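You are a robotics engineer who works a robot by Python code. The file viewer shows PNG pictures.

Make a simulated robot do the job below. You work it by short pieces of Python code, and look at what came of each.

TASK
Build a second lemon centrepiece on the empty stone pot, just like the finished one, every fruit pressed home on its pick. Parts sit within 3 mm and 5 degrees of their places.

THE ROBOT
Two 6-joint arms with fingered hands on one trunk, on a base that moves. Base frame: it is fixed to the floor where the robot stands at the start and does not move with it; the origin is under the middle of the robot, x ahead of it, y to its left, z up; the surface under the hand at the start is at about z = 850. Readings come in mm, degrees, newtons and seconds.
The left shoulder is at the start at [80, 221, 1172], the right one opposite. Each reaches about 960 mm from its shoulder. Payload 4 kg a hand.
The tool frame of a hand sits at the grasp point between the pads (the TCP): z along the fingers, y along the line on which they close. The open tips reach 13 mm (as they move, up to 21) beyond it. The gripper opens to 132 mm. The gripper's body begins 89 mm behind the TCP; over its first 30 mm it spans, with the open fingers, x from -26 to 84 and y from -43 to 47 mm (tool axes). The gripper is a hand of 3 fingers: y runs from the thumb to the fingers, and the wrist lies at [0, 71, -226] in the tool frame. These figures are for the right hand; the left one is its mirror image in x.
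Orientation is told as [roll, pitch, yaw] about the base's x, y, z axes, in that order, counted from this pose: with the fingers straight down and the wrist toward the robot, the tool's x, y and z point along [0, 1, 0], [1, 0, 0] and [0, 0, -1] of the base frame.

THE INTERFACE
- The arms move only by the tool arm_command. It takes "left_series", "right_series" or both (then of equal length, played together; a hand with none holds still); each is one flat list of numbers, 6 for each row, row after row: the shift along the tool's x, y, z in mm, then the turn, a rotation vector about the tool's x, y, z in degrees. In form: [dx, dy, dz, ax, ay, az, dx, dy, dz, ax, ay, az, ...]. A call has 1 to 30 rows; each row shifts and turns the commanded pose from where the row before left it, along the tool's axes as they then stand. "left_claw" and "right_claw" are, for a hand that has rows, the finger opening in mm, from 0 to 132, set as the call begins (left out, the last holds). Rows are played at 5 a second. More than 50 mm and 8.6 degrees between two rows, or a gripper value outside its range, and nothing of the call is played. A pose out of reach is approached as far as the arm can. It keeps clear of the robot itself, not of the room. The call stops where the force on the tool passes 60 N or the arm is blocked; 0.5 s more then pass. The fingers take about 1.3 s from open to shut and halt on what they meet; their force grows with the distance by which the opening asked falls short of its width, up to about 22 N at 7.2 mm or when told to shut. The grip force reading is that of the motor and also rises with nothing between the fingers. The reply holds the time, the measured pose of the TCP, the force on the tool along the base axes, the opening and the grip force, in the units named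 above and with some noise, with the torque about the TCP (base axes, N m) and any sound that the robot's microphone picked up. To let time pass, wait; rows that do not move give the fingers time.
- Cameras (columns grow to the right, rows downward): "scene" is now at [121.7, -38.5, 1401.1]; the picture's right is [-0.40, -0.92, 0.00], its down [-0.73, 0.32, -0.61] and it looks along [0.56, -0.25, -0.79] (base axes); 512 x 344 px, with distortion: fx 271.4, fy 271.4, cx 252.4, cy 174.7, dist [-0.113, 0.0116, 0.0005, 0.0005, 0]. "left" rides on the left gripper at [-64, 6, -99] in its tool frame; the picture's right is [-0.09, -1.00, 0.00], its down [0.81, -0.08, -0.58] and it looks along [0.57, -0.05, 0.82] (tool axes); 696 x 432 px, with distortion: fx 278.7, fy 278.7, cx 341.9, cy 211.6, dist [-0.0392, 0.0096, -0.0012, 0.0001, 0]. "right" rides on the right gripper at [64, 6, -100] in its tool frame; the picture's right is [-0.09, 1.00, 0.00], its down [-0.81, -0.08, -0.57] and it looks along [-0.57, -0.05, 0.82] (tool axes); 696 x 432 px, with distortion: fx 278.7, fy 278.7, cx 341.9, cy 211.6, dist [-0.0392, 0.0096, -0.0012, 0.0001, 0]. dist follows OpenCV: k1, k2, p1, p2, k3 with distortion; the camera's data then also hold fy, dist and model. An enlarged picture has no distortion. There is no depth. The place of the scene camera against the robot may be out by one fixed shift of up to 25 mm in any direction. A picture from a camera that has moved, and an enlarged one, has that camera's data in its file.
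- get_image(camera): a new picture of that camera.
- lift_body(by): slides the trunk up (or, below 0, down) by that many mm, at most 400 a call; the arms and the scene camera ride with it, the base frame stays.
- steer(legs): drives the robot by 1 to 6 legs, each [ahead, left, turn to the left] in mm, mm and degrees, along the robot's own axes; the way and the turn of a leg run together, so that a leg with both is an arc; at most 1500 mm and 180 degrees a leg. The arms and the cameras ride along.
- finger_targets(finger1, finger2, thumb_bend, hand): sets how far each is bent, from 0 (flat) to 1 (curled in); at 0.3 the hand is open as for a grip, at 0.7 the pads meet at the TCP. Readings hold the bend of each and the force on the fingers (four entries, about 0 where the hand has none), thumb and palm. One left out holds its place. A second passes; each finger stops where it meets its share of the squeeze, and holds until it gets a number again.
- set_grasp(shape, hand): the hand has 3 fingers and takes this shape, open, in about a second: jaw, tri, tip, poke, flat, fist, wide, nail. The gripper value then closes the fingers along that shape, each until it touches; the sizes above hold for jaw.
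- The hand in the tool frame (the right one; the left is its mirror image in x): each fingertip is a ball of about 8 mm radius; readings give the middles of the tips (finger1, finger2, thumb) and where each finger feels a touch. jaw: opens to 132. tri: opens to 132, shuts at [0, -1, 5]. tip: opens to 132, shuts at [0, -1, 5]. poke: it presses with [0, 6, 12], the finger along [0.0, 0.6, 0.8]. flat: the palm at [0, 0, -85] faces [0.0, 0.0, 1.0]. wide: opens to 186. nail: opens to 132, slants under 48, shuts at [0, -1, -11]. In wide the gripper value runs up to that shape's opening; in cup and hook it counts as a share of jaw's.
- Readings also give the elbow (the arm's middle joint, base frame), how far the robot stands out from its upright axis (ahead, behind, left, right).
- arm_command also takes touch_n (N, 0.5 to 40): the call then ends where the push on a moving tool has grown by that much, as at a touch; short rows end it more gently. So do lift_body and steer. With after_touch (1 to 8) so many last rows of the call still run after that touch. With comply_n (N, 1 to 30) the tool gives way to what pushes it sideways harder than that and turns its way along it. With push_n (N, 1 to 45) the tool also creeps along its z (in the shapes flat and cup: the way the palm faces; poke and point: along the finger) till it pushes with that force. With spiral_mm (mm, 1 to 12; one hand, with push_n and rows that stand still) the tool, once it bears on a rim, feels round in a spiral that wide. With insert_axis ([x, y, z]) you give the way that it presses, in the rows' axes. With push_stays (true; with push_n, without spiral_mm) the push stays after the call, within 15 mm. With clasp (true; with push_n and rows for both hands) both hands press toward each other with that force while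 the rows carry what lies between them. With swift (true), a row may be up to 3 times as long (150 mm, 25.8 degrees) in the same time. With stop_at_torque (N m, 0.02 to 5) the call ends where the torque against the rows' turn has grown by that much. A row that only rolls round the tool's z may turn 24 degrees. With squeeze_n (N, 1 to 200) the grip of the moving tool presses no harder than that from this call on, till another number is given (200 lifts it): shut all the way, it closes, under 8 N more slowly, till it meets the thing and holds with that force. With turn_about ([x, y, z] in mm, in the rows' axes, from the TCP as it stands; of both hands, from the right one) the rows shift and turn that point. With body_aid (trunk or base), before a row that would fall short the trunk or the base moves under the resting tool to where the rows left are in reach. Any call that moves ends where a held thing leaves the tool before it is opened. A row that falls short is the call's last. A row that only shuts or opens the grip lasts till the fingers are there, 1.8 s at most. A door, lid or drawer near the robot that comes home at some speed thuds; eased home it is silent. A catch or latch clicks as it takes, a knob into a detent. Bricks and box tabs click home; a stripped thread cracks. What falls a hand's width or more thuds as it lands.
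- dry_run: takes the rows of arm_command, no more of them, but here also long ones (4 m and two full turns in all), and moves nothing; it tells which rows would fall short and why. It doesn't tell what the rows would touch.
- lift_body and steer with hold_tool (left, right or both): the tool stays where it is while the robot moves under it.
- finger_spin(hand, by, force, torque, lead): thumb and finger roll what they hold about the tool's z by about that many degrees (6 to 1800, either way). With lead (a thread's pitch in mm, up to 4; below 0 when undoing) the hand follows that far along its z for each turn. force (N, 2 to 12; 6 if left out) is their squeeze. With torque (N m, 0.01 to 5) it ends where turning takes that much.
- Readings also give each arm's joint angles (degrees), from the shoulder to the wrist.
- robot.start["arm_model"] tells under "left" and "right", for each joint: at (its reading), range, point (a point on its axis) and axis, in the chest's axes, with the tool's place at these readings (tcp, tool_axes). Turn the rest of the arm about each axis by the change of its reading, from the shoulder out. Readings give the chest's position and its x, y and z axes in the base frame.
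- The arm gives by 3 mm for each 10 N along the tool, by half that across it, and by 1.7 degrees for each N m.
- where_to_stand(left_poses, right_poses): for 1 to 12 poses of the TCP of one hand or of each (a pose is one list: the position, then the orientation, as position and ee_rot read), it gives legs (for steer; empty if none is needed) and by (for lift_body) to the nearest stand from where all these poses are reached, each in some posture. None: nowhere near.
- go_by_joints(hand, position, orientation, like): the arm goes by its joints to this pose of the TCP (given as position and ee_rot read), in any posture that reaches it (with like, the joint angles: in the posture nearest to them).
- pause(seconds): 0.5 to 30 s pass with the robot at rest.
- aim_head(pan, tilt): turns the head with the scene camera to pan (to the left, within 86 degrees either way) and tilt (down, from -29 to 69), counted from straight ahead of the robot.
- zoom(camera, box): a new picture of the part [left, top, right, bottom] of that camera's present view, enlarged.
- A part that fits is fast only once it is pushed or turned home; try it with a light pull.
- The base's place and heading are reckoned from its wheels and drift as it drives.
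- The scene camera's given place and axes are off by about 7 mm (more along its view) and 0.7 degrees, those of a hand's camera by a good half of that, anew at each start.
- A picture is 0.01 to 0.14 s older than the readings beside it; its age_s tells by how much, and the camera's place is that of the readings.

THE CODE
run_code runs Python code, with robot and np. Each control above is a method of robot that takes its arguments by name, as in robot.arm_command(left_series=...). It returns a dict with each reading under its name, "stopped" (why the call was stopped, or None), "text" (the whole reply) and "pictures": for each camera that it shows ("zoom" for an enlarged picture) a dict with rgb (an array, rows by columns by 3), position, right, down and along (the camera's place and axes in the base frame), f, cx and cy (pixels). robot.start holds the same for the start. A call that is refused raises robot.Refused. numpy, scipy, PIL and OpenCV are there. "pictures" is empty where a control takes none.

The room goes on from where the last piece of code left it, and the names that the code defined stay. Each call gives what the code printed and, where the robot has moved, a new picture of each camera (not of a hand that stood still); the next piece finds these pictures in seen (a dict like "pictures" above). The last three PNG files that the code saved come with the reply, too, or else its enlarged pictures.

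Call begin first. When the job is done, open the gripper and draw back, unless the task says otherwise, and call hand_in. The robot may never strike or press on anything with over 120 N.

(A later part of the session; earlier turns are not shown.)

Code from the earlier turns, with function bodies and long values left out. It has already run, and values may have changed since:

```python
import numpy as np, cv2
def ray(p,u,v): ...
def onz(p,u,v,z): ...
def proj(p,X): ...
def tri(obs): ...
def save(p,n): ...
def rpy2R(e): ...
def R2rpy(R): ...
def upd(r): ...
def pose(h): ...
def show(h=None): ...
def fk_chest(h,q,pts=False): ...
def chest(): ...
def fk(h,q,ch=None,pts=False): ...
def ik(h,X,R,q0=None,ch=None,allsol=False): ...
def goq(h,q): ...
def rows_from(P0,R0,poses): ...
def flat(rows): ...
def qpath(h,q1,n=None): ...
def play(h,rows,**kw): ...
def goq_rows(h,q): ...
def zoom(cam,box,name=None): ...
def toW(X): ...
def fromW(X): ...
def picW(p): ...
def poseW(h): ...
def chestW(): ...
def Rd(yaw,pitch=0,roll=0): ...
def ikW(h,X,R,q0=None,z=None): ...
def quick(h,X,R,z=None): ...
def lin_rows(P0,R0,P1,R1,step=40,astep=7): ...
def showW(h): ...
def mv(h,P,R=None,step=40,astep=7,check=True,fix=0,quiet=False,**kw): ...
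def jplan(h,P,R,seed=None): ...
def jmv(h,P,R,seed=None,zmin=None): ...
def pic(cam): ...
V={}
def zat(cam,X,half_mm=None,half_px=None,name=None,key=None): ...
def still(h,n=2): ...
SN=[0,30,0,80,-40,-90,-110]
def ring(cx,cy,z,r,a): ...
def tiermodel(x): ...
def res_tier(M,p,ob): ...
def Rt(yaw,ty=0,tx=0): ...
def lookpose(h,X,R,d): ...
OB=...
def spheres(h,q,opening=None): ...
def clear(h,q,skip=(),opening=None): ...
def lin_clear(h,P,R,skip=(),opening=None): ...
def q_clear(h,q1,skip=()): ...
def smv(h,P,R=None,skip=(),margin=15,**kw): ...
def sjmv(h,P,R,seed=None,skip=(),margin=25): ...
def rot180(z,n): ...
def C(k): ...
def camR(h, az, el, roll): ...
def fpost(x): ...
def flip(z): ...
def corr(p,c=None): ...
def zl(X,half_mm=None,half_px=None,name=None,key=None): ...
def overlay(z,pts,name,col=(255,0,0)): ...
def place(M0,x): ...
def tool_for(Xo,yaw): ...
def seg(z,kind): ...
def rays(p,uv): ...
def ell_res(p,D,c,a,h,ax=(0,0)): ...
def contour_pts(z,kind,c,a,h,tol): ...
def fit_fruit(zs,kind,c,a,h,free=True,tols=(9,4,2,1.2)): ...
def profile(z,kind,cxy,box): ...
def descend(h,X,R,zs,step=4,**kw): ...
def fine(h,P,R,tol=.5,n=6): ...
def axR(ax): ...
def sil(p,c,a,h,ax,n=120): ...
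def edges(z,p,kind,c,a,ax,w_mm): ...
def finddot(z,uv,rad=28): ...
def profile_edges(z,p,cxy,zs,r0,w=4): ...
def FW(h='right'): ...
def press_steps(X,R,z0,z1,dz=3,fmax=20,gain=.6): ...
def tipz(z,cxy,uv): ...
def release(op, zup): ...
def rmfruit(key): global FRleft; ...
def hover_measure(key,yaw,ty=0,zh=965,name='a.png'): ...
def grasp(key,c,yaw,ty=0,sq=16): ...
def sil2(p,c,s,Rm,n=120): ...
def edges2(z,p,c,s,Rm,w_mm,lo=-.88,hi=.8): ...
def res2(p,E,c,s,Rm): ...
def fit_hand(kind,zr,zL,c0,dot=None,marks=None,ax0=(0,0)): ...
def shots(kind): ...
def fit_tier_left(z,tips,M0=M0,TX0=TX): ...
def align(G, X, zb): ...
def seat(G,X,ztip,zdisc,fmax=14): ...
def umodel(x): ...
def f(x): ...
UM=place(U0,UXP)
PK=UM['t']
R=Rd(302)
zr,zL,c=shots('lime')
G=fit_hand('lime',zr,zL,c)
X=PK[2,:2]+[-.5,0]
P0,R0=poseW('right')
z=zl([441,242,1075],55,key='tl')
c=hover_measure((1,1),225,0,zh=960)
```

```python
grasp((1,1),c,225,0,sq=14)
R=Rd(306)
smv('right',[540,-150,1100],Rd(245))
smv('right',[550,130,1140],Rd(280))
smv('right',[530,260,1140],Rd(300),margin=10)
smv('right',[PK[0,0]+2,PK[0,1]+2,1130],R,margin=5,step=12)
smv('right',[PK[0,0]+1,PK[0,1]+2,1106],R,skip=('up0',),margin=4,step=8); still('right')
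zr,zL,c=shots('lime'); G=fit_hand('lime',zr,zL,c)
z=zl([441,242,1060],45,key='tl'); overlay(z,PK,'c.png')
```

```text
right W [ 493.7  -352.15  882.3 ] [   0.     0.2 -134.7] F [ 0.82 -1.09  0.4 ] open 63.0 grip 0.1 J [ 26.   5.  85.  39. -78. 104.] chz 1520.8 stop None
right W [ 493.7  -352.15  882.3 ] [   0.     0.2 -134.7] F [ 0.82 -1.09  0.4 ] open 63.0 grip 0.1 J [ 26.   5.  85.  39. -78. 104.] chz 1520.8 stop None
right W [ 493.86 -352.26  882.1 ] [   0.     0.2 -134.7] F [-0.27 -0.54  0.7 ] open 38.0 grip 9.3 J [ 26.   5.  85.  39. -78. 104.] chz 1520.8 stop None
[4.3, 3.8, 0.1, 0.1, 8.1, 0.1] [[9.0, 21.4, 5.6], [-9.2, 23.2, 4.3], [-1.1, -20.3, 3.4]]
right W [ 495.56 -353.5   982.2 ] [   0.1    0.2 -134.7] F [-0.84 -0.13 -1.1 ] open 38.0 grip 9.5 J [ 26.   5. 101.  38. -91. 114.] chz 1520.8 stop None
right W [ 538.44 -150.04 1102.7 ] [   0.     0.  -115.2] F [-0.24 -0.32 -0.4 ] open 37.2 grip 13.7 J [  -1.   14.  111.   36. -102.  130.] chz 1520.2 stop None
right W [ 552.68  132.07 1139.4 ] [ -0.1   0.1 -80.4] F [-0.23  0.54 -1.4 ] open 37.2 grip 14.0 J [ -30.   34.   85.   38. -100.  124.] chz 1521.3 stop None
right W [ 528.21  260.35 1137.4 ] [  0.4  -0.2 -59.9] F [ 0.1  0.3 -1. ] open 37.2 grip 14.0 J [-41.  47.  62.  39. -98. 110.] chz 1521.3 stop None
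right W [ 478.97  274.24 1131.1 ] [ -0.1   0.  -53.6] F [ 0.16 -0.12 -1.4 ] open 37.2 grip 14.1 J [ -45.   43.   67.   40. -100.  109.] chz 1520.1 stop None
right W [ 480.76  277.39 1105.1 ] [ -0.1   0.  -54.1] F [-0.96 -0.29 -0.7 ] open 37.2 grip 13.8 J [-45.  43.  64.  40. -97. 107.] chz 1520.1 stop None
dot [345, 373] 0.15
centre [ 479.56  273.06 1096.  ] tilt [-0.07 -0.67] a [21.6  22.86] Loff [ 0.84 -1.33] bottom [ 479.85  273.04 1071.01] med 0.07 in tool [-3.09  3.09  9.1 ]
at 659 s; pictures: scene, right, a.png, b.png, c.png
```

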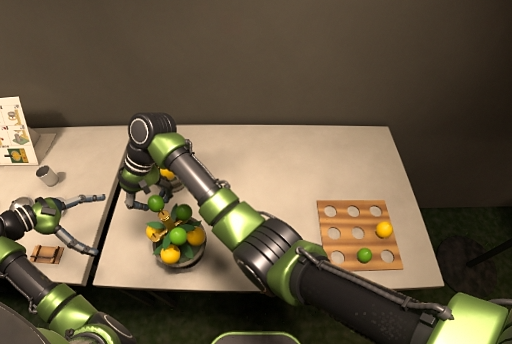

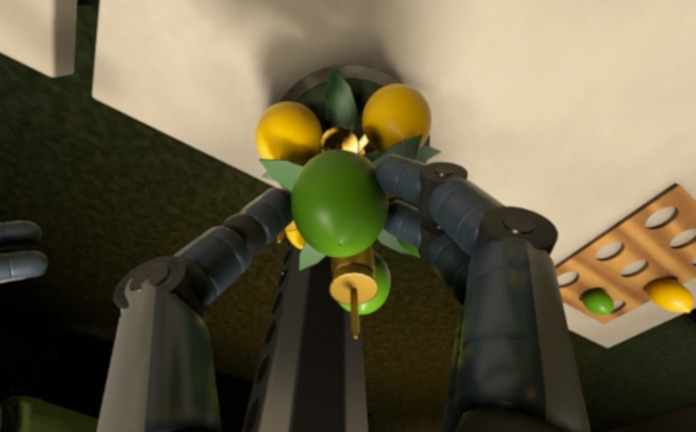

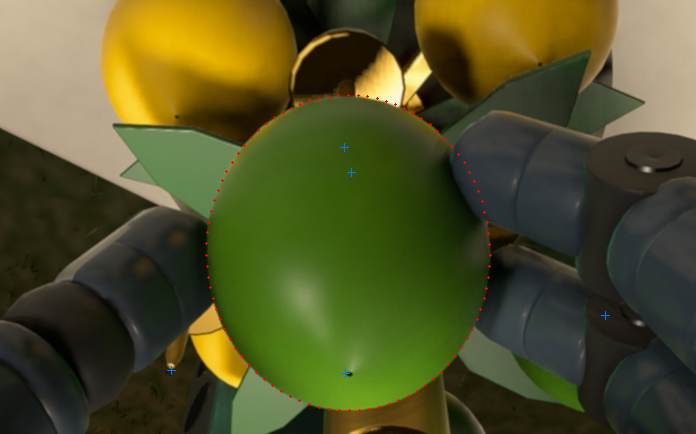

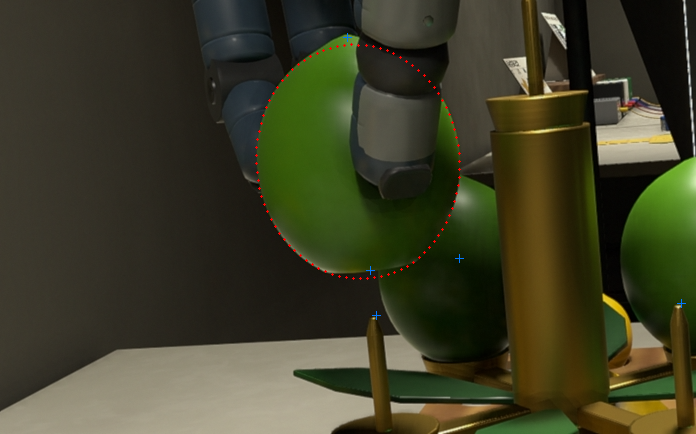

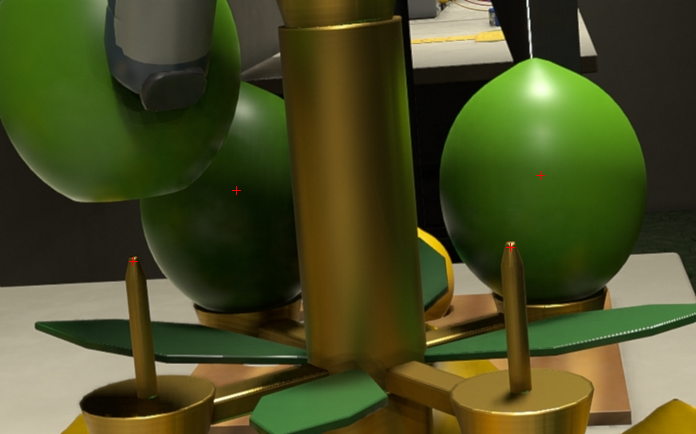

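```python
X=np.array([479.7,274.0])
seat(G,X,1060.7,1032.9,fmax=13)
z=zl([*PK[0,:2],1060],42,key='chk'); overlay(z,[[*PK[0,:2],1086.4],*PK],'b.png')
```

```text
right W [ 480.89  278.41 1098.9 ] [ -0.5   0.6 -54.3] F [ 0.26  1.04 -0.9 ] open 37.2 grip 13.6 J [-45.  43.  62.  40. -96. 106.] chz 1520.1 stop None
expected seat z 1066.9917223792424
   [ 480.84  276.47 1096.3 ] [ 0.22 -0.16 -0.96]
   [ 481.7   279.19 1092.6 ] [ 0.01  0.44 -0.86]
   [ 481.23  278.04 1088.  ] [-0.06 -0.97 -0.27]
   [ 479.26  278.73 1083.4 ] [-0.13  0.24 -0.42]
   [ 479.24  277.51 1079.8 ] [ 0.02  0.66 -0.66]
   [ 481.4   277.42 1075.4 ] [-0.12  0.06 -0.68]
   [ 480.75  278.39 1071.1 ] [ 0.06 -0.21 -0.39]
[ 480.34  278.68 1069.2 ] [-0.12  0.04 -0.14] [-0.01 -0.08  0.01] 37.9 [7.1, 6.3, 0.0, 0.1, 12.5, 0.1]  
[ 480.26  277.38 1067.9 ] [-0.07 -0.15 -0.47] [-0.    0.01 -0.04] 37.9 [6.8, 6.4, 0.0, 0.1, 12.5, 0.0]  
[ 480.43  279.49 1066.5 ] [-0.3  -0.23 -0.33] [-0.    0.05  0.03] 37.9 [6.8, 6.6, 0.1, 0.1, 12.6, 0.0]  
[ 480.14  279.08 1066.  ] [0.05 0.34 2.06] [-0.08 -0.02 -0.01] 37.9 [7.4, 6.7, 0.1, 0.1, 13.4, 0.0]  
[ 480.52  278.93 1065.  ] [-0.26  0.63  5.79] [-0.04 -0.04 -0.04] 38.4 [7.3, 7.1, 0.0, 0.0, 13.9, 0.1]  
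[ 480.44  278.99 1064.7 ] [-0.14 -0.13  8.42] [-0.07 -0.04 -0.02] 38.7 [7.8, 7.3, 0.1, 0.0, 14.1, 0.0]  
[ 481.17  278.46 1064.1 ] [-1.71 -1.56 11.29] [-0.09 -0.01 -0.02] 39.1 [7.6, 8.0, 0.1, 0.0, 14.3, 0.0]  
[ 481.62  277.88 1063.4 ] [-2.93 -1.82 14.78] [-0.09 -0.01  0.03] 39.5 [7.9, 8.3, 0.0, 0.1, 14.4, 0.1]
at 673 s; pictures: scene, right, b.png
```

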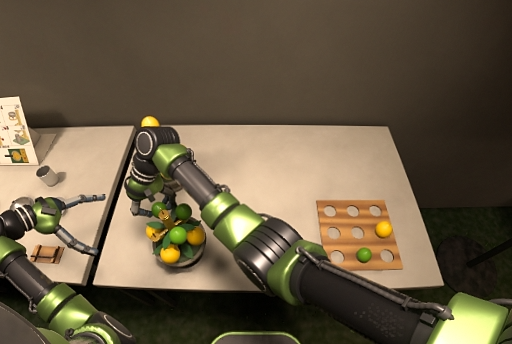

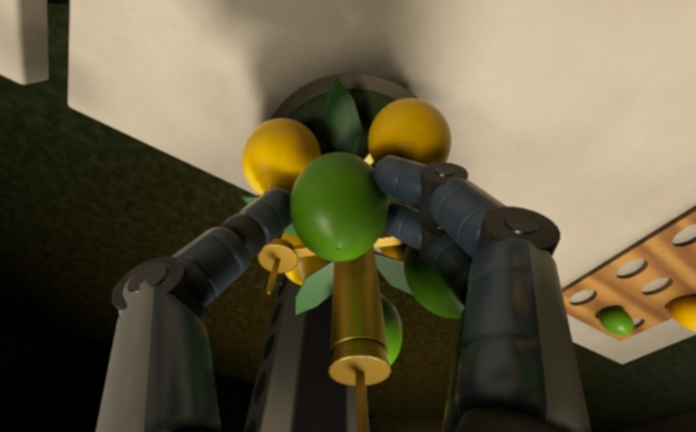

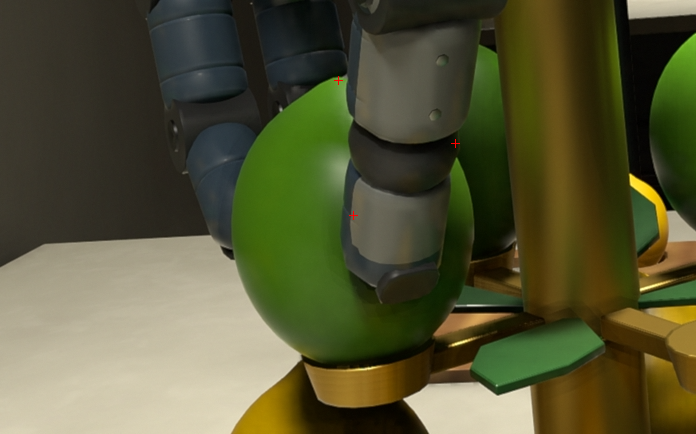

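```python
release(54,1150)
OB['placed'].append((PK[0,0],PK[0,1],23,850,1087))
smv('right',[530,250,1160],Rd(295),margin=8)
smv('right',[550,100,1160],Rd(275),margin=8)
z=zl([441,242,1075],55,key='tl'); overlay(z,[[*PK[k,:2],1086.4] for k in(0,2,3)]+[*PK,*UM['p']],'c.png')
smv('right',[520,-280,1080],Rd(228))
sjmv('right',[440,-340,1040],Rd(135),SN)
c=hover_measure((0,1),135,0,zh=960)
```

```text
unloaded [ 480.82  280.19 1063.8 ] [ 1.01 -1.01  3.87]
right W [ 480.36  282.63 1149.  ] [ -0.7   0.3 -54.3] F [0.21 0.96 0.2 ] open 54.0 grip 0.1 J [ -45.   46.   66.   41. -101.  111.] chz 1520.5 stop None
right W [ 529.22  248.98 1162.2 ] [  0.    0.  -64.8] F [0.04 0.22 0.2 ] open 54.0 grip 0.0 J [-40.  46.  68.  39. -99. 116.] chz 1520.5 stop None
right W [ 546.85  101.07 1161.2 ] [  0.2   0.2 -85.2] F [ 0.26 -0.32  0.2 ] open 54.2 grip 0.1 J [ -28.   32.   93.   38. -103.  129.] chz 1520.2 stop None
right W [ 521.18 -280.64 1078.3 ] [   0.    -0.2 -132. ] F [ 0.18 -0.26  0.2 ] open 54.2 grip 0.0 J [  16.   10.  112.   36. -100.  129.] chz 1520.8 stop None
right W [ 440.29 -338.55 1039.9 ] [  0.1   0.  135.3] F [-0.28 -0.04 -0.3 ] open 54.2 grip 0.1 J [  13.   -6.  123.  -20.  -82. -152.] chz 1520.4 stop None
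right W [ 409.45 -347.66  958.6 ] [ -0.2   0.2 134.9] F [ 0.13 -0.34  0.3 ] open 64.2 grip 0.1 J [  16.  -14.  116.  -20.  -67. -149.] chz 1520.4 stop None
fruit at [ 407.95 -348.11   22.46] resid 0.04 n 120 prev [ 409.66 -347.41  873.49]
at 699 s; pictures: scene, right, c.png, a.png
```

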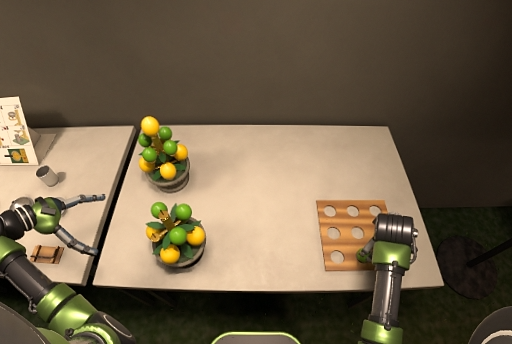

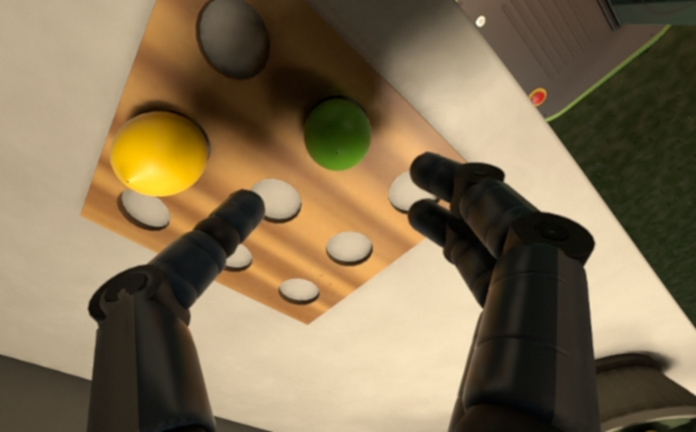

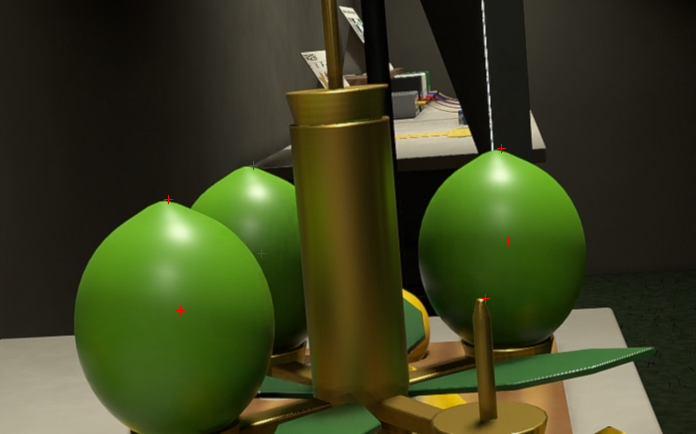

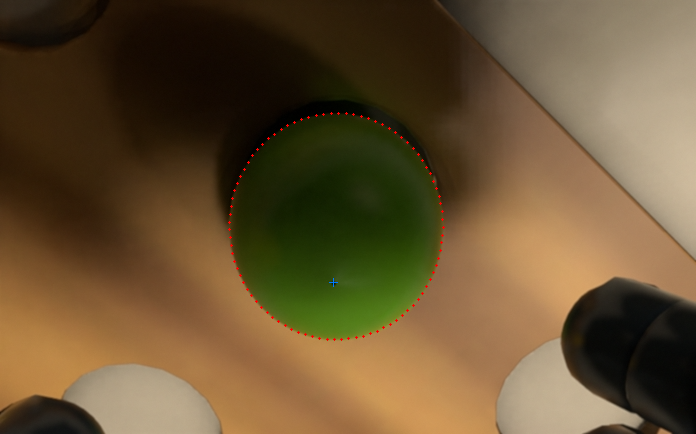

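```python
grasp((0,1),c,135,0,sq=14)
R=Rd(218)
smv('right',[470,-180,1100],Rd(148))
smv('right',[440,100,1180],Rd(185))
smv('right',[390,230,1185],Rd(205),margin=10)
smv('right',[PK[1,0]-3,PK[1,1]+2,1180],R,margin=10)
smv('right',[PK[1,0]+1,PK[1,1]+1,1106],R,skip=('up0',),margin=4,step=10); still('right')
zr,zL,c=shots('lime'); G=fit_hand('lime',zr,zL,c)
z=zl([441,242,1060],45,key='tl'); overlay(z,PK,'c.png')
```

```text
right W [ 409.26 -347.41  882.9 ] [  0.    0.  134.9] F [-0.1 -0.3 -0.4] open 64.2 grip 0.0 J [  15.  -13.  103.  -22.  -56. -144.] chz 1520.4 stop None
right W [ 408.14 -347.58  883.1 ] [  0.1   0.  134.9] F [-0.46  0.21  0.1 ] open 64.2 grip 0.0 J [  16.  -14.  103.  -22.  -56. -144.] chz 1520.4 stop None
right W [ 408.14 -347.58  883.  ] [  0.1   0.  134.9] F [ 1.68  1.13 -0.5 ] open 36.9 grip 14.0 J [  16.  -14.  103.  -22.  -56. -144.] chz 1520.4 stop None
[6.4, 6.3, 0.1, 0.0, 12.9, 0.0] [[8.7, 20.4, 5.0], [-9.4, 22.2, 4.6], [-0.7, -20.9, 4.2]]
right W [ 407.75 -346.43  983.7 ] [  0.3   0.2 134.8] F [ 1.09 -0.54 -1.5 ] open 36.5 grip 13.9 J [  15.  -13.  120.  -20.  -72. -150.] chz 1520.4 stop None
right W [ 467.62 -180.66 1098.  ] [ -0.3  -0.1 148.1] F [ 0.77  0.55 -0.6 ] open 36.5 grip 13.7 J [ -13.    1.  127.  -27.  -96. -146.] chz 1520.4 stop None
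right W [ 441.34  102.33 1181.9 ] [   0.    -0.2 -174.8] F [0.21 0.46 0.1 ] open 36.5 grip 14.0 J [ -47.   21.  117.  -26. -104. -152.] chz 1520.1 stop None
right W [ 389.25  226.46 1183.2 ] [   0.4    0.  -155.1] F [-1.04  0.26 -1.2 ] open 36.5 grip 14.0 J [ -60.   27.  106.  -22.  -98. -156.] chz 1520.1 stop None
right W [ 407.36  283.38 1180.5 ] [  -0.4    0.1 -141.9] F [-0.66  0.11  0.7 ] open 36.5 grip 13.6 J [ -59.   33.   95.  -13.  -90. -164.] chz 1520.1 stop None
right W [ 412.46  281.03 1105.7 ] [   0.4    0.1 -141.8] F [ 0.17  0.74 -0.2 ] open 36.5 grip 13.9 J [ -59.   28.   90.  -14.  -80. -162.] chz 1520.1 stop None
dot [344, 362] 0.17
centre [ 408.67  280.08 1095.94] tilt [-1.37  0.19] a [21.63 22.87] Loff [-3.3  0. ] bottom [ 408.59  279.48 1070.94] med 0.07 in tool [-1.64  3.68  9.45]
at 722 s; pictures: scene, right, a.png, b.png, c.png
```

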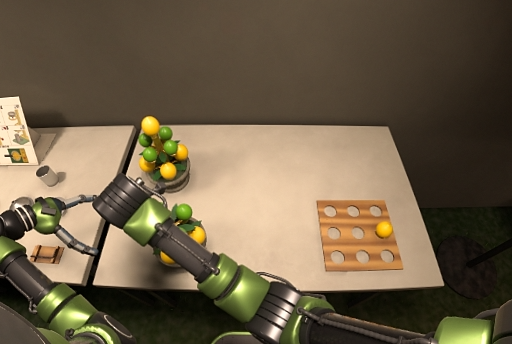

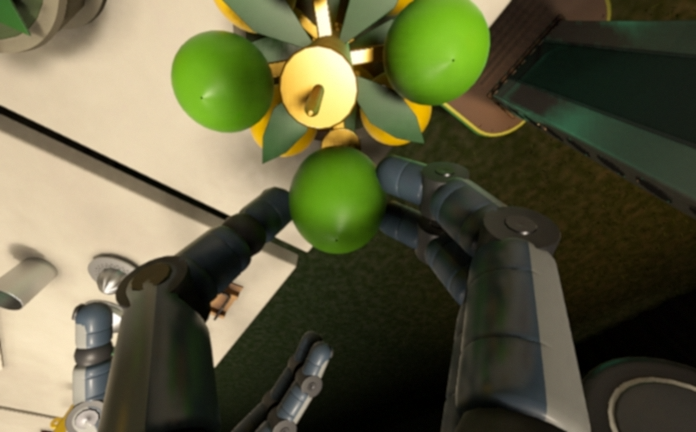

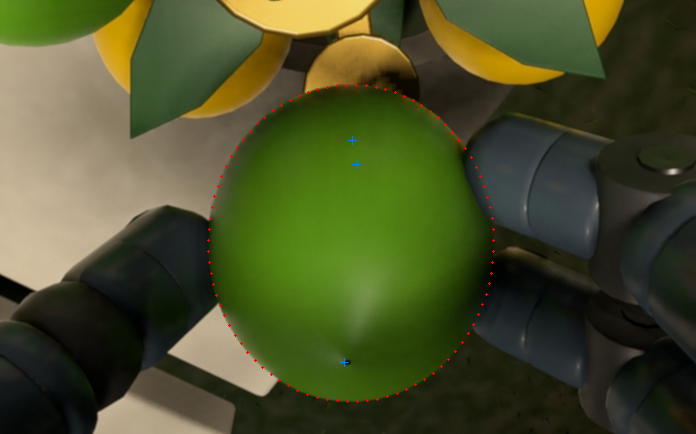

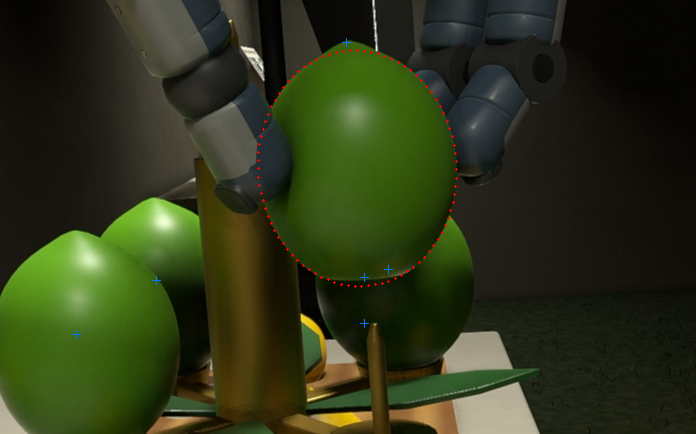

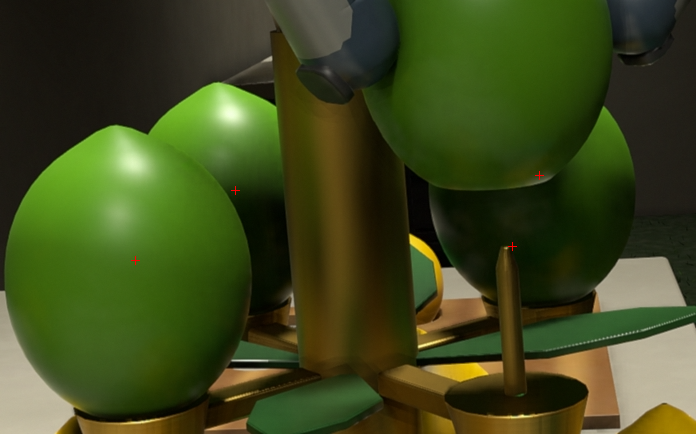

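```python
R=Rd(218)
mv('right',[411.6,282.0,1101],R,step=3); still('right',3); showW('right')
zr,zL,c=shots('lime'); G=fit_hand('lime',zr,zL,c)
print('cam pose in tool',zr['tool'][1].T@(zr['position']-zr['tool'][0]))
z=zl([*PK[1,:2],1066],half_px=36,key='tl'); overlay(z,PK,'c.png')
```

```text
right W [ 410.87  280.21 1101.8 ] [  -0.3    0.  -142.1] F [-0.71  0.89 -0.9 ] open 36.5 grip 13.7 J [ -59.   28.   89.  -13.  -79. -161.] chz 1520.1 stop None
right W [ 410.87  280.21 1101.8 ] [  -0.4    0.  -142.1] F [ 0.61  0.67 -1.1 ] open 36.5 grip 14.3 J [ -59.   28.   89.  -13.  -79. -161.] chz 1520.1 stop None
dot [325, 363] 0.83
centre [ 409.73  281.19 1092.49] tilt [-0.4 -0.1] a [21.58 22.76] Loff [-2.39  0.2 ] bottom [ 409.77  281.01 1067.49] med 0.06 in tool [-1.41  0.3   9.32]
cam pose in tool [  63.56    5.18 -100.35]
at 723 s; pictures: scene, right, a.png, b.png, c.png
```

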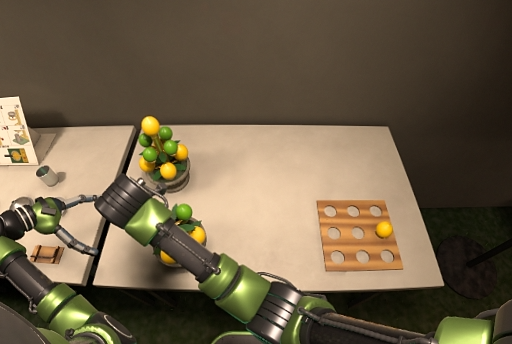

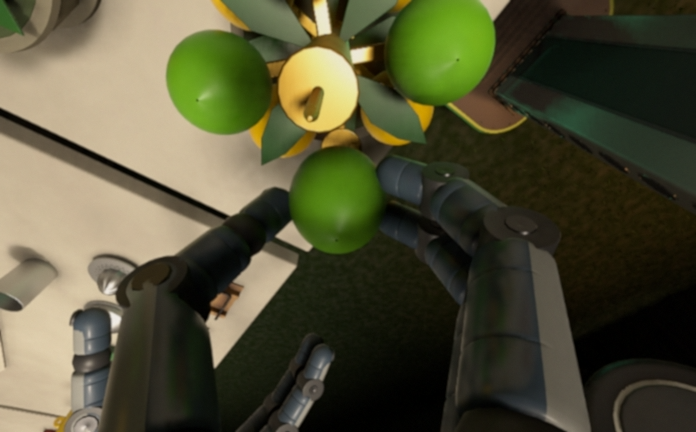

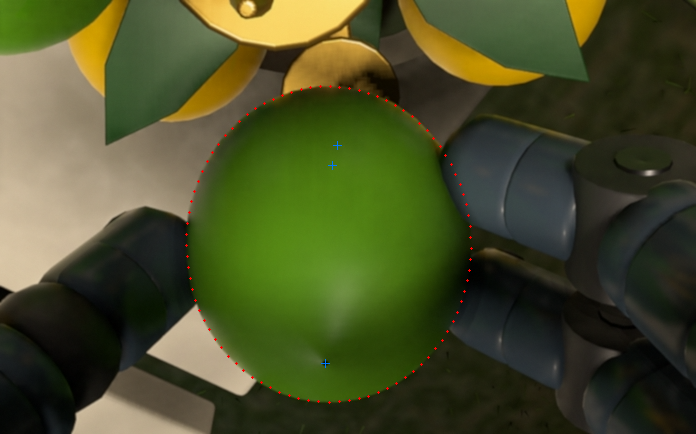

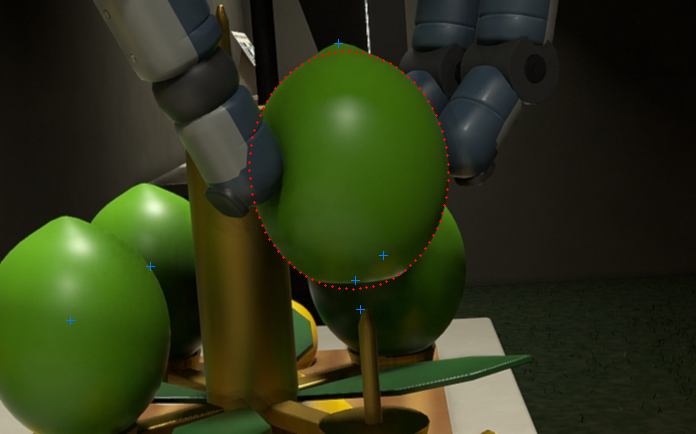

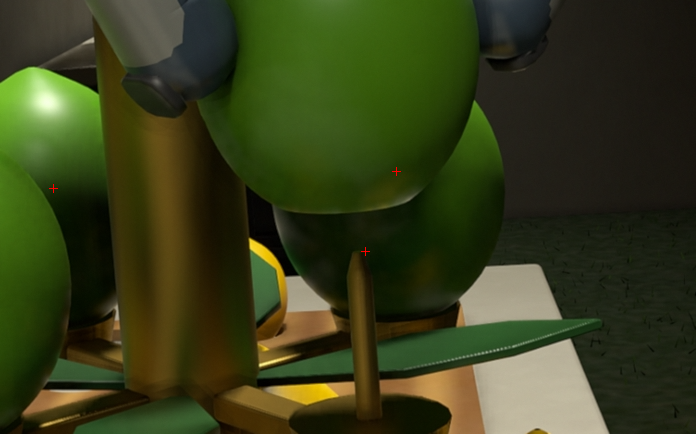

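```python
def shift(d,n=1):
    R0=poseW('right')[1]; return play('right',[np.r_[R0.T@np.array(d,float)/n,0,0,0]]*n+[np.zeros(6)]*2)
shift([-1.7,.5,-3]); showW('right')
z=zl([*PK[1,:2],1066],half_px=36,name='a.png')
for i in range(9):
    if poseW('right')[0][2]<1072: break
    r=shift([0,0,-4],2); F=FW(); print(poseW('right')[0],F)
    assert not r['stopped'] and F[2]<5
r=press_steps(PK[1],R,0,1059,dz=2,fmax=13,gain=0)
z=zl([*PK[1,:2],1060],42,key='chk'); overlay(z,[[*PK[1,:2],1086.4],*PK],'b.png')
```

```text
right W [ 407.23  281.99 1098.3 ] [  -0.4    0.  -142. ] F [-0.21  0.4  -0.2 ] open 36.5 grip 14.3 J [ -59.   28.   89.  -13.  -79. -161.] chz 1520.1 stop None
[ 406.81  283.29 1094.6 ] [-0.3   0.02 -0.66]
[ 408.56  280.78 1090.6 ] [ 0.42  0.6  -0.5 ]
[ 408.3   281.09 1088.5 ] [0.7  0.17 0.09]
[ 408.45  281.47 1083.7 ] [ 1.79 -0.79 -0.21]
[ 407.63  283.06 1078.6 ] [ 1.66 -1.44  0.94]
[ 407.86  281.16 1076.2 ] [ 0.81 -1.71  0.58]
[ 408.11  281.85 1069.7 ] [ 1.43 -2.61  0.27]
[ 407.94  281.11 1069.4 ] [ 1.14 -1.24  0.67] [-0.02 -0.02  0.  ] 36.5 [7.1, 6.3, 0.1, 0.1, 13.0, 0.1]  
[ 409.08  282.5  1067.2 ] [ 0.23 -0.85 -0.35] [-0.01 -0.02  0.01] 36.5 [7.0, 6.6, 0.1, 0.1, 12.8, 0.0]  
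[ 407.48  281.32 1063.9 ] [ 0.24 -0.76  1.05] [ 0.02 -0.02 -0.01] 36.5 [7.0, 6.7, 0.1, 0.0, 13.2, 0.1]  
[ 407.72  281.14 1063.6 ] [ 1.43 -1.33  4.53] [-0.03  0.03 -0.01] 36.5 [7.3, 6.7, 0.1, 0.0, 13.8, 0.0]  
[ 409.64  282.09 1064.8 ] [ 2.   -1.95  7.73] [-0.02  0.    0.02] 36.5 [7.7, 6.8, 0.0, 0.0, 14.8, 0.0]  
[ 409.76  282.25 1064.5 ] [ 2.34 -2.31 11.01] [-0.   -0.02 -0.02] 36.6 [7.9, 7.4, 0.0, 0.0, 14.7, 0.1]  
[ 408.59  282.   1065.4 ] [ 2.59 -2.96 12.47] [-0.02 -0.01  0.01] 36.9 [8.2, 7.4, 0.1, 0.0, 15.2, 0.1]  
[ 408.56  282.14 1065.1 ] [ 3.17 -3.74 14.63] [-0.04 -0.01  0.01] 37.0 [8.4, 7.3, 0.0, 0.0, 15.9, 0.0]
at 736 s; pictures: scene, right, a.png, b.png
```

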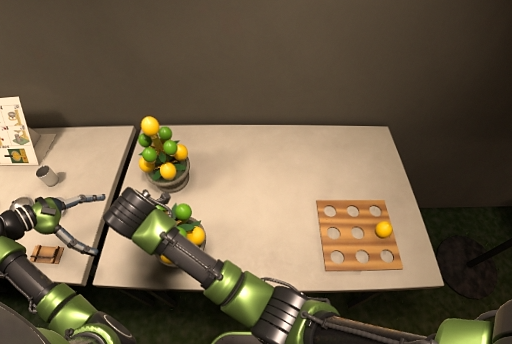

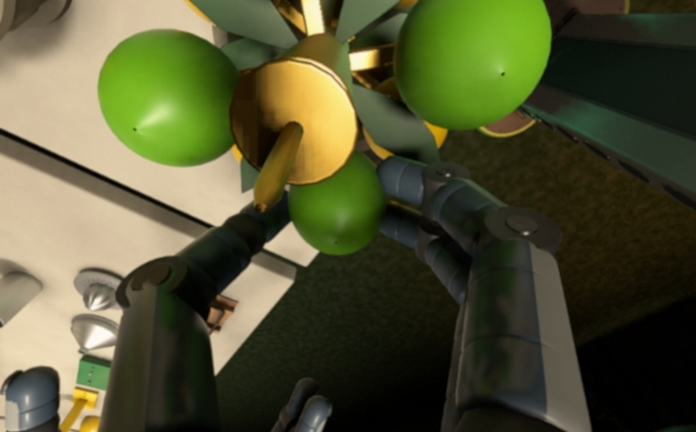

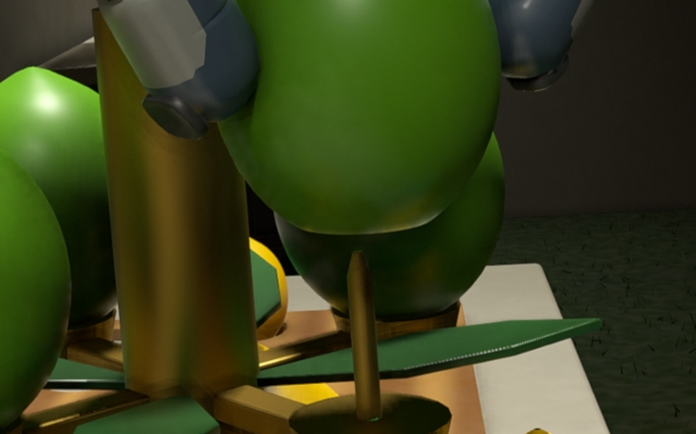

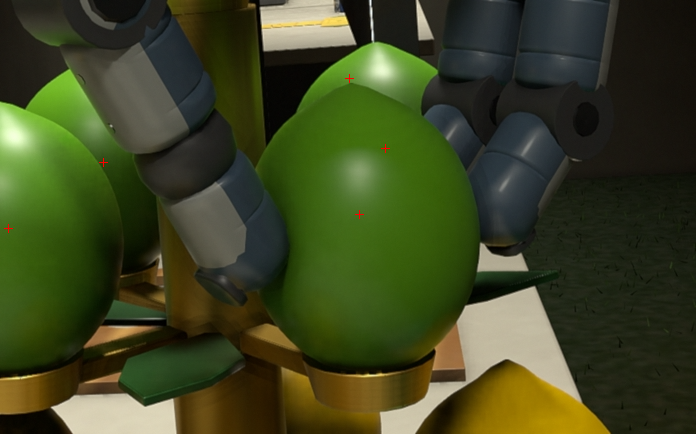

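```python
shift([.8,-1,2])
release(54,1175)
OB['placed'].append((PK[1,0],PK[1,1],23,850,1087))
smv('right',[400,220,1190],Rd(205),margin=8)
smv('right',[440,80,1180],Rd(185),margin=8)
z=zl([441,242,1085],62,key='tl'); overlay(z,[[*PK[k,:2],1086.4] for k in range(4)]+[*UM['p']],'c.png')
smv('right',[490,-250,1090],Rd(140))
smv('right',[490,-420,1030],Rd(128))
c=hover_measure((1,2),128,0,zh=965)
```

```text
unloaded [ 408.59  281.5  1065.5 ] [ 1.87 -0.99  3.86]
right W [ 407.2   281.27 1175.9 ] [  -0.3    0.1 -142.2] F [ 0.59 -0.55  1.1 ] open 54.1 grip 0.2 J [ -59.   32.   95.  -13.  -89. -163.] chz 1520.4 stop None
right W [ 403.62  221.57 1189.1 ] [  -0.    -0.1 -154.7] F [ 0.13 -0.34 -0.6 ] open 54.1 grip 0.1 J [ -58.   28.  106.  -20.  -98. -157.] chz 1520.4 stop None
right W [ 434.56   77.35 1181.  ] [   0.2    0.  -175.2] F [-0.14 -0.02 -0.2 ] open 54.1 grip 0.1 J [ -46.   18.  121.  -26. -105. -154.] chz 1520.4 stop None
right W [ 492.67 -247.07 1089.  ] [ -0.1  -0.3 139.8] F [-0.18  0.26 -0.2 ] open 54.1 grip 0.1 J [  -3.    3.  122.  -25.  -93. -146.] chz 1520.9 stop None
right W [ 488.89 -421.21 1030.  ] [  0.1   0.3 128.3] F [-0.07 -0.44  0.  ] open 54.1 grip 0.1 J [  22.    4.  110.  -19.  -78. -152.] chz 1520.5 stop None
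right W [ 492.71 -433.99  967.3 ] [ -0.2   0.1 127.7] F [ 0.09 -0.56  0.4 ] open 71.6 grip 0.1 J [  23.    4.  100.  -19.  -68. -150.] chz 1520.5 stop None
fruit at [ 492.88 -432.62   26.62] resid 0.07 n 120 prev [ 493.33 -433.56  881.51]
at 753 s; pictures: scene, right, c.png, a.png
```

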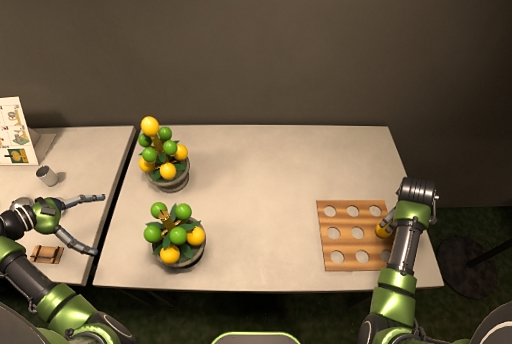

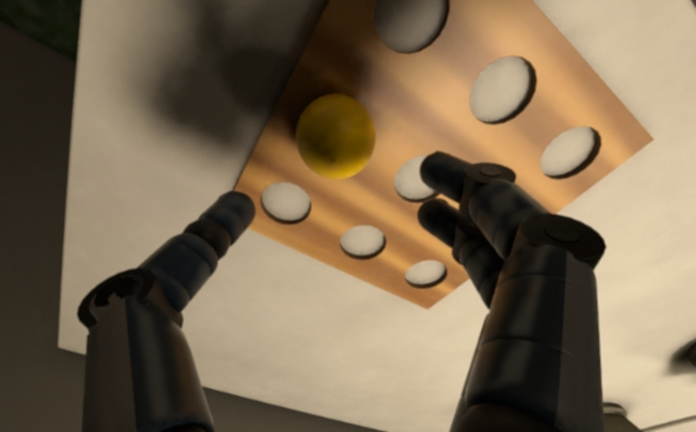

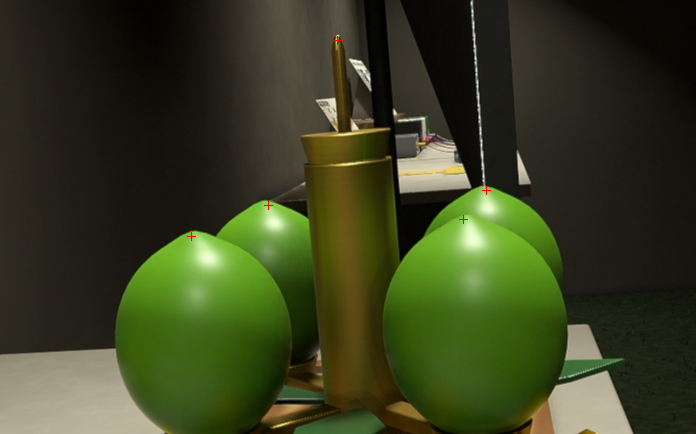

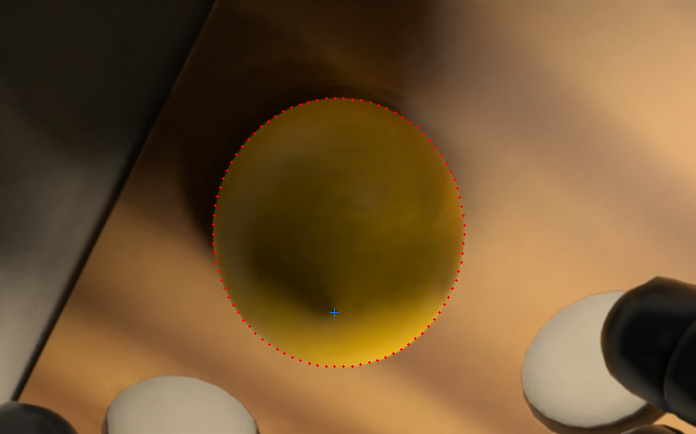

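```python
grasp((1,2),c,128,0,sq=16)
PKL=PK.copy(); PT=UM['p'][0]; PK=PT[None].copy()
R=Rd(188)
smv('right',[490,-200,1100],Rd(145))
smv('right',[460,80,1185],Rd(180))
smv('right',[445,180,1200],R,margin=10)
smv('right',[PT[0]+1,PT[1],1198],R,margin=10,step=15)
smv('right',[PT[0]+1.5,PT[1],1185],R,margin=5,step=5); still('right')
zr,zL,c=shots('lemon'); G=fit_hand('lemon',zr,zL,c)
z=zl([*PT[:2],1135],half_px=36,key='tl'); overlay(z,PK,'c.png')
```

```text
right W [ 493.7  -432.11  886.9 ] [  0.1   0.1 128.1] F [0.35 0.49 0.3 ] open 71.6 grip 0.0 J [  23.    4.   87.  -22.  -56. -145.] chz 1520.5 stop None
right W [ 492.83 -432.97  888.6 ] [  0.1   0.1 128.1] F [ 0.42  0.07 -0.2 ] open 71.6 grip 0.1 J [  23.    4.   87.  -22.  -56. -145.] chz 1520.5 stop None
right W [ 492.61 -432.93  888.4 ] [  0.1   0.1 128.1] F [-0.29 -0.9  -1.2 ] open 44.8 grip 15.3 J [  23.    4.   87.  -22.  -56. -145.] chz 1520.5 stop None
[7.6, 6.3, 0.0, 0.1, 14.1, 0.0] [[11.1, 25.1, 5.2], [-8.7, 25.5, 6.5], [-0.3, -22.9, 3.8]]
right W [ 492.44 -432.31  987.3 ] [  0.1   0.1 128.1] F [ 0.28  0.04 -1.1 ] open 44.6 grip 16.2 J [  23.    4.  103.  -19.  -71. -151.] chz 1520.5 stop None
right W [ 488.67 -198.3  1101.  ] [ -0.1  -0.2 144.9] F [-0.18 -0.24 -0.5 ] open 44.0 grip 15.6 J [ -10.    4.  124.  -26.  -96. -146.] chz 1520.7 stop None
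right W [ 464.43   79.5  1187.1 ] [  0.3  -0.1 180. ] F [-0.04 -0.22 -0.4 ] open 43.9 grip 16.0 J [ -44.   22.  116.  -27. -105. -152.] chz 1521.2 stop None
right W [ 443.29  178.17 1198.6 ] [  -0.4    0.1 -172.2] F [-0.04  1.14 -1.3 ] open 43.9 grip 15.9 J [ -53.   29.  106.  -27. -102. -149.] chz 1521.2 stop None
right W [ 439.17  241.24 1195.9 ] [  -0.2   -0.1 -171.6] F [-0.58  0.05 -0.6 ] open 43.9 grip 16.6 J [ -57.   34.   95.  -29.  -99. -144.] chz 1521.2 stop None
right W [ 442.57  240.99 1187.8 ] [   0.4   -0.2 -172.2] F [ 0.2  0.1 -1.3] open 43.9 grip 15.8 J [ -57.   34.   94.  -29.  -98. -144.] chz 1521.2 stop None
dot [330, 383] 0.77
centre [ 443.12  240.49 1179.63] tilt [-0.79 -1.21] a [25.29 26.78] Loff [1.01 0.47] bottom [ 443.78  240.05 1148.34] med 0.05 in tool [ 0.59 -0.13  7.97]
at 774 s; pictures: scene, right, a.png, b.png, c.png
```

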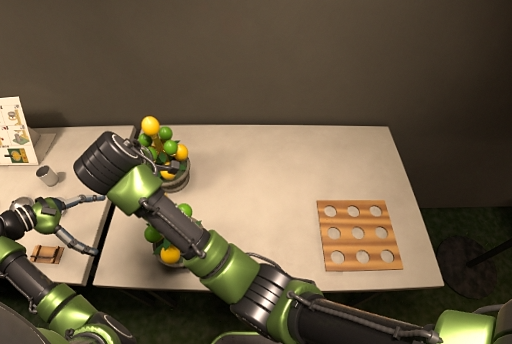

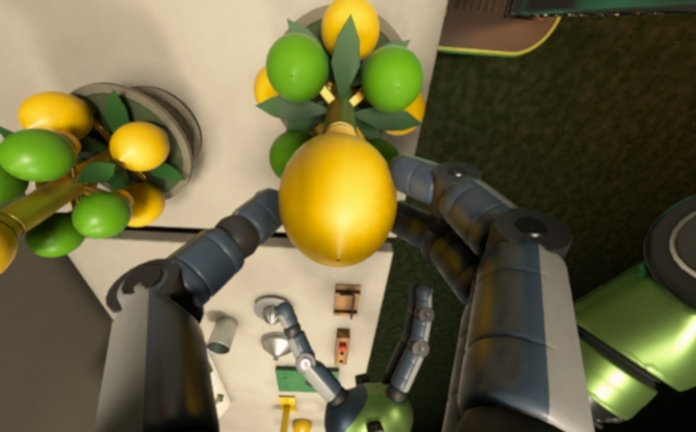

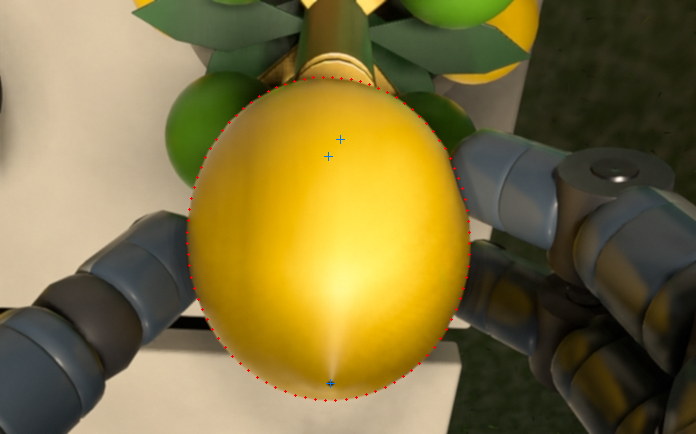

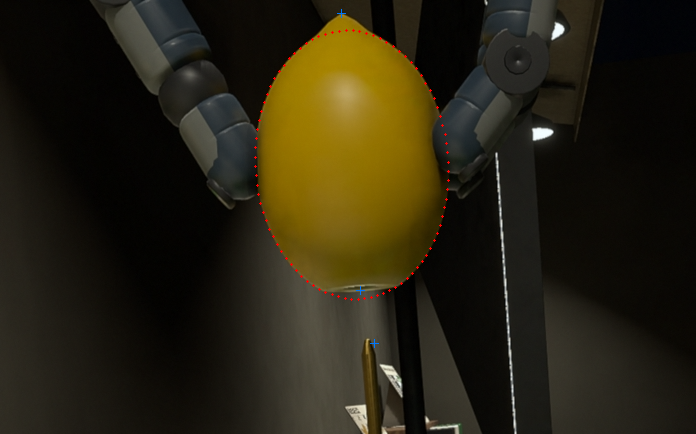

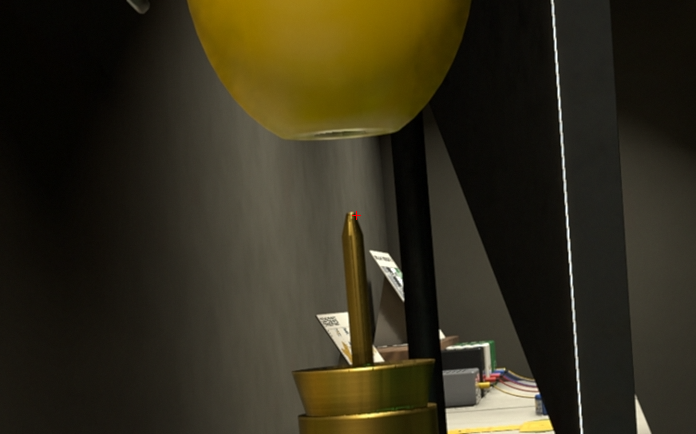

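```python
X=np.array([442.4,242.0])
P,R=align(G,X,1139); print(P,R2rpy(R)); mv('right',P,R,step=3,astep=1)
z=zl([*PT[:2],1135],half_px=36,name='a.png')
Pe,_=align(G,X,1106.3); print(Pe)
for i in range(10):
    P0,R0=poseW('right')
    if P0[2]<Pe[2]+6: break
    r=shift(np.r_[(P[:2]-P0[:2])*.25,-4],2); F=FW(); print(poseW('right')[0],F)
    assert not r['stopped'] and F[2]<5
r=press_steps(P,R,0,Pe[2]-7,dz=2,fmax=15,gain=0.1)
z=zl([*PT[:2],1138],48,key='chk'); overlay(z,[[*PT[:2],1176.9]],'b.png')
```

```text
[ 442.36  242.52 1178.28] [  -0.55   -1.19 -172.19]
right W [ 441.6   244.41 1178.3 ] [  -0.7   -0.9 -172.1] F [ 0.3 -0.1 -1. ] open 43.9 grip 16.5 J [ -57.   34.   93.  -28.  -97. -142.] chz 1521.2 stop None
[ 442.36  242.52 1145.58]
[ 443.34  243.4  1174.1 ] [-0.27 -0.01 -0.62]
[ 442.45  243.55 1169.5 ] [-0.54  0.27 -1.36]
[ 443.1   244.44 1164.3 ] [-0.27  0.53 -0.37]
[ 442.36  244.1  1162.1 ] [-0.42  0.18 -0.73]
[ 442.82  244.39 1157.7 ] [-1.    0.28 -0.54]
[ 442.81  243.53 1153.7 ] [-0.29  1.95  0.07]
[ 442.13  242.42 1149.5 ] [0.4  3.71 0.41]
[ 441.44  241.81 1148.2 ] [0.57 2.04 0.28] [ 0.07 -0.02 -0.02] 43.0 [6.9, 6.9, 0.0, 0.0, 14.8, 0.0]  
[ 442.16  243.14 1146.5 ] [ 0.23  2.13 -0.05] [ 0.04 -0.09  0.03] 43.0 [7.0, 6.6, 0.0, 0.0, 14.9, 0.1]  
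[ 441.95  243.54 1146.2 ] [1.3  1.49 2.94] [ 0.06 -0.14  0.03] 43.0 [7.1, 6.5, 0.0, 0.0, 15.9, 0.1]  
[ 442.09  244.06 1145.6 ] [1.02 1.69 7.37] [ 0.05 -0.06 -0.03] 43.1 [7.8, 7.2, 0.1, 0.1, 16.1, 0.1]  
[ 442.26  244.3  1145.5 ] [-0.22  1.11  9.81] [-0.01 -0.07  0.  ] 43.1 [8.5, 7.9, 0.0, 0.0, 16.2, 0.0]  
[ 442.34  244.24 1145.2 ] [-0.45  1.8  12.3 ] [ 0.04 -0.09  0.02] 43.2 [8.8, 8.8, 0.0, 0.0, 17.6, 0.1]  
[ 443.35  245.12 1144.9 ] [-0.67  2.23 17.88] [ 0.03  0.   -0.02] 43.8 [9.3, 10.1, 0.0, 0.0, 19.8, 0.0]
at 787 s; pictures: scene, right, a.png, b.png
```

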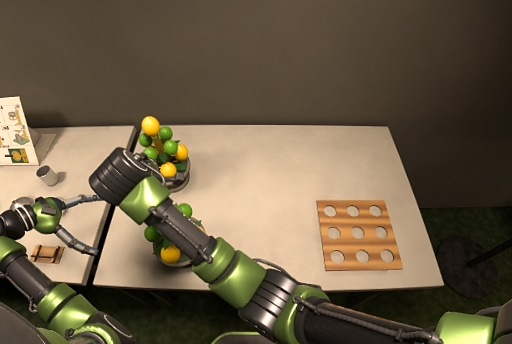

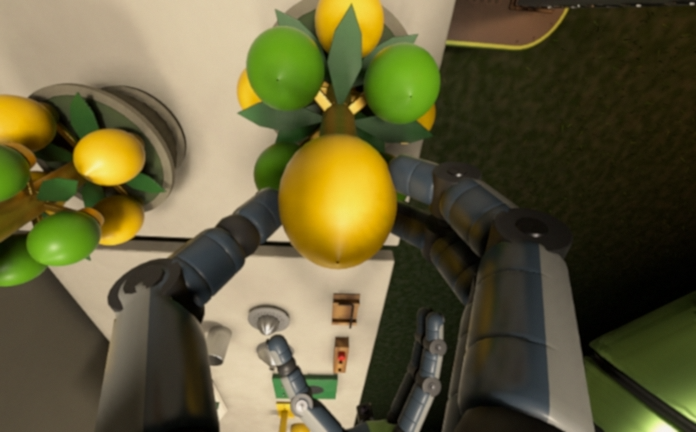

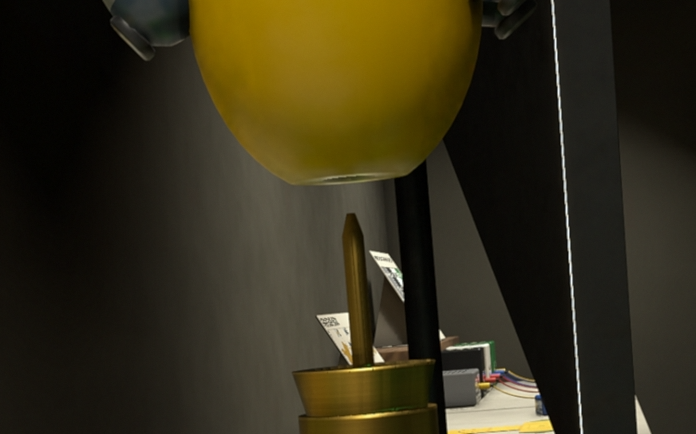

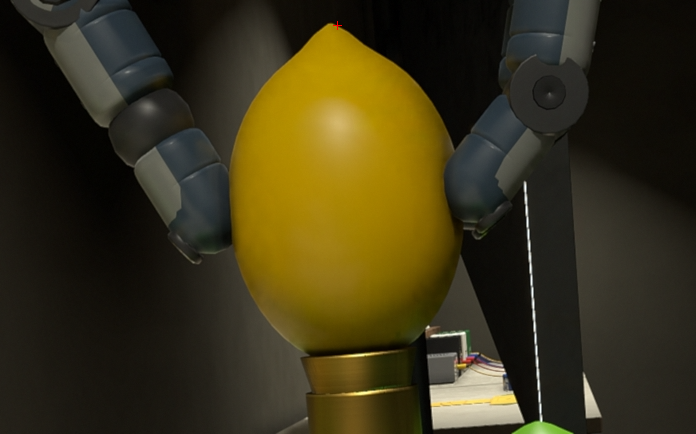

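```python
release(84,1215)
OB['placed'].append((PT[0],PT[1],27,850,1178))
smv('right',[445,130,1215],Rd(188),margin=8)
smv('right',[460,20,1150],Rt(178,-20),margin=15,right_claw=132)
R=Rt(178,-45);P=lookpose('right',[441,242,1050],R,360); print(P,lin_clear('right',P,R))
smv('right',P,R); still('right',3)
z=flip(zat('right',[441,242,1060],135,key='fin1')); V['fin1']=z; save(z,'a.png')
z=zl([441,242,1060],135,key='fin2',name='b.png')
```

```text
unloaded [ 442.31  242.66 1146.2 ] [2.07 4.09 3.44]
right W [ 443.45  242.7  1214.9 ] [  -0.6   -0.9 -172. ] F [-0.15 -0.88 -0.3 ] open 82.4 grip 0.0 J [ -57.   37.   95.  -28. -102. -145.] chz 1519.7 stop None
right W [ 441.97  129.06 1217.  ] [   0.    -0.6 -172. ] F [ 0.37  0.85 -1.  ] open 82.4 grip 0.1 J [ -49.   27.  114.  -26. -107. -155.] chz 1519.7 stop None
right W [ 461.72   20.65 1148.7 ] [-20.3   0.4 177.7] F [-0.08  0.06 -0.1 ] open 131.1 grip 0.1 J [ -28.    6.  128.   -6.  -90. -145.] chz 1520.3 stop None
[ 420.7     4.66 1088.19] (152.4, 'placed', 'finger')
right W [ 421.91    6.19 1090.8 ] [-44.8  -0.3 178.1] F [0.59 0.81 0.4 ] open 131.1 grip 0.1 J [ -14.  -14.  128.   23.  -62. -148.] chz 1520.3 stop None
at 800 s; pictures: scene, right, a.png, b.png
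```

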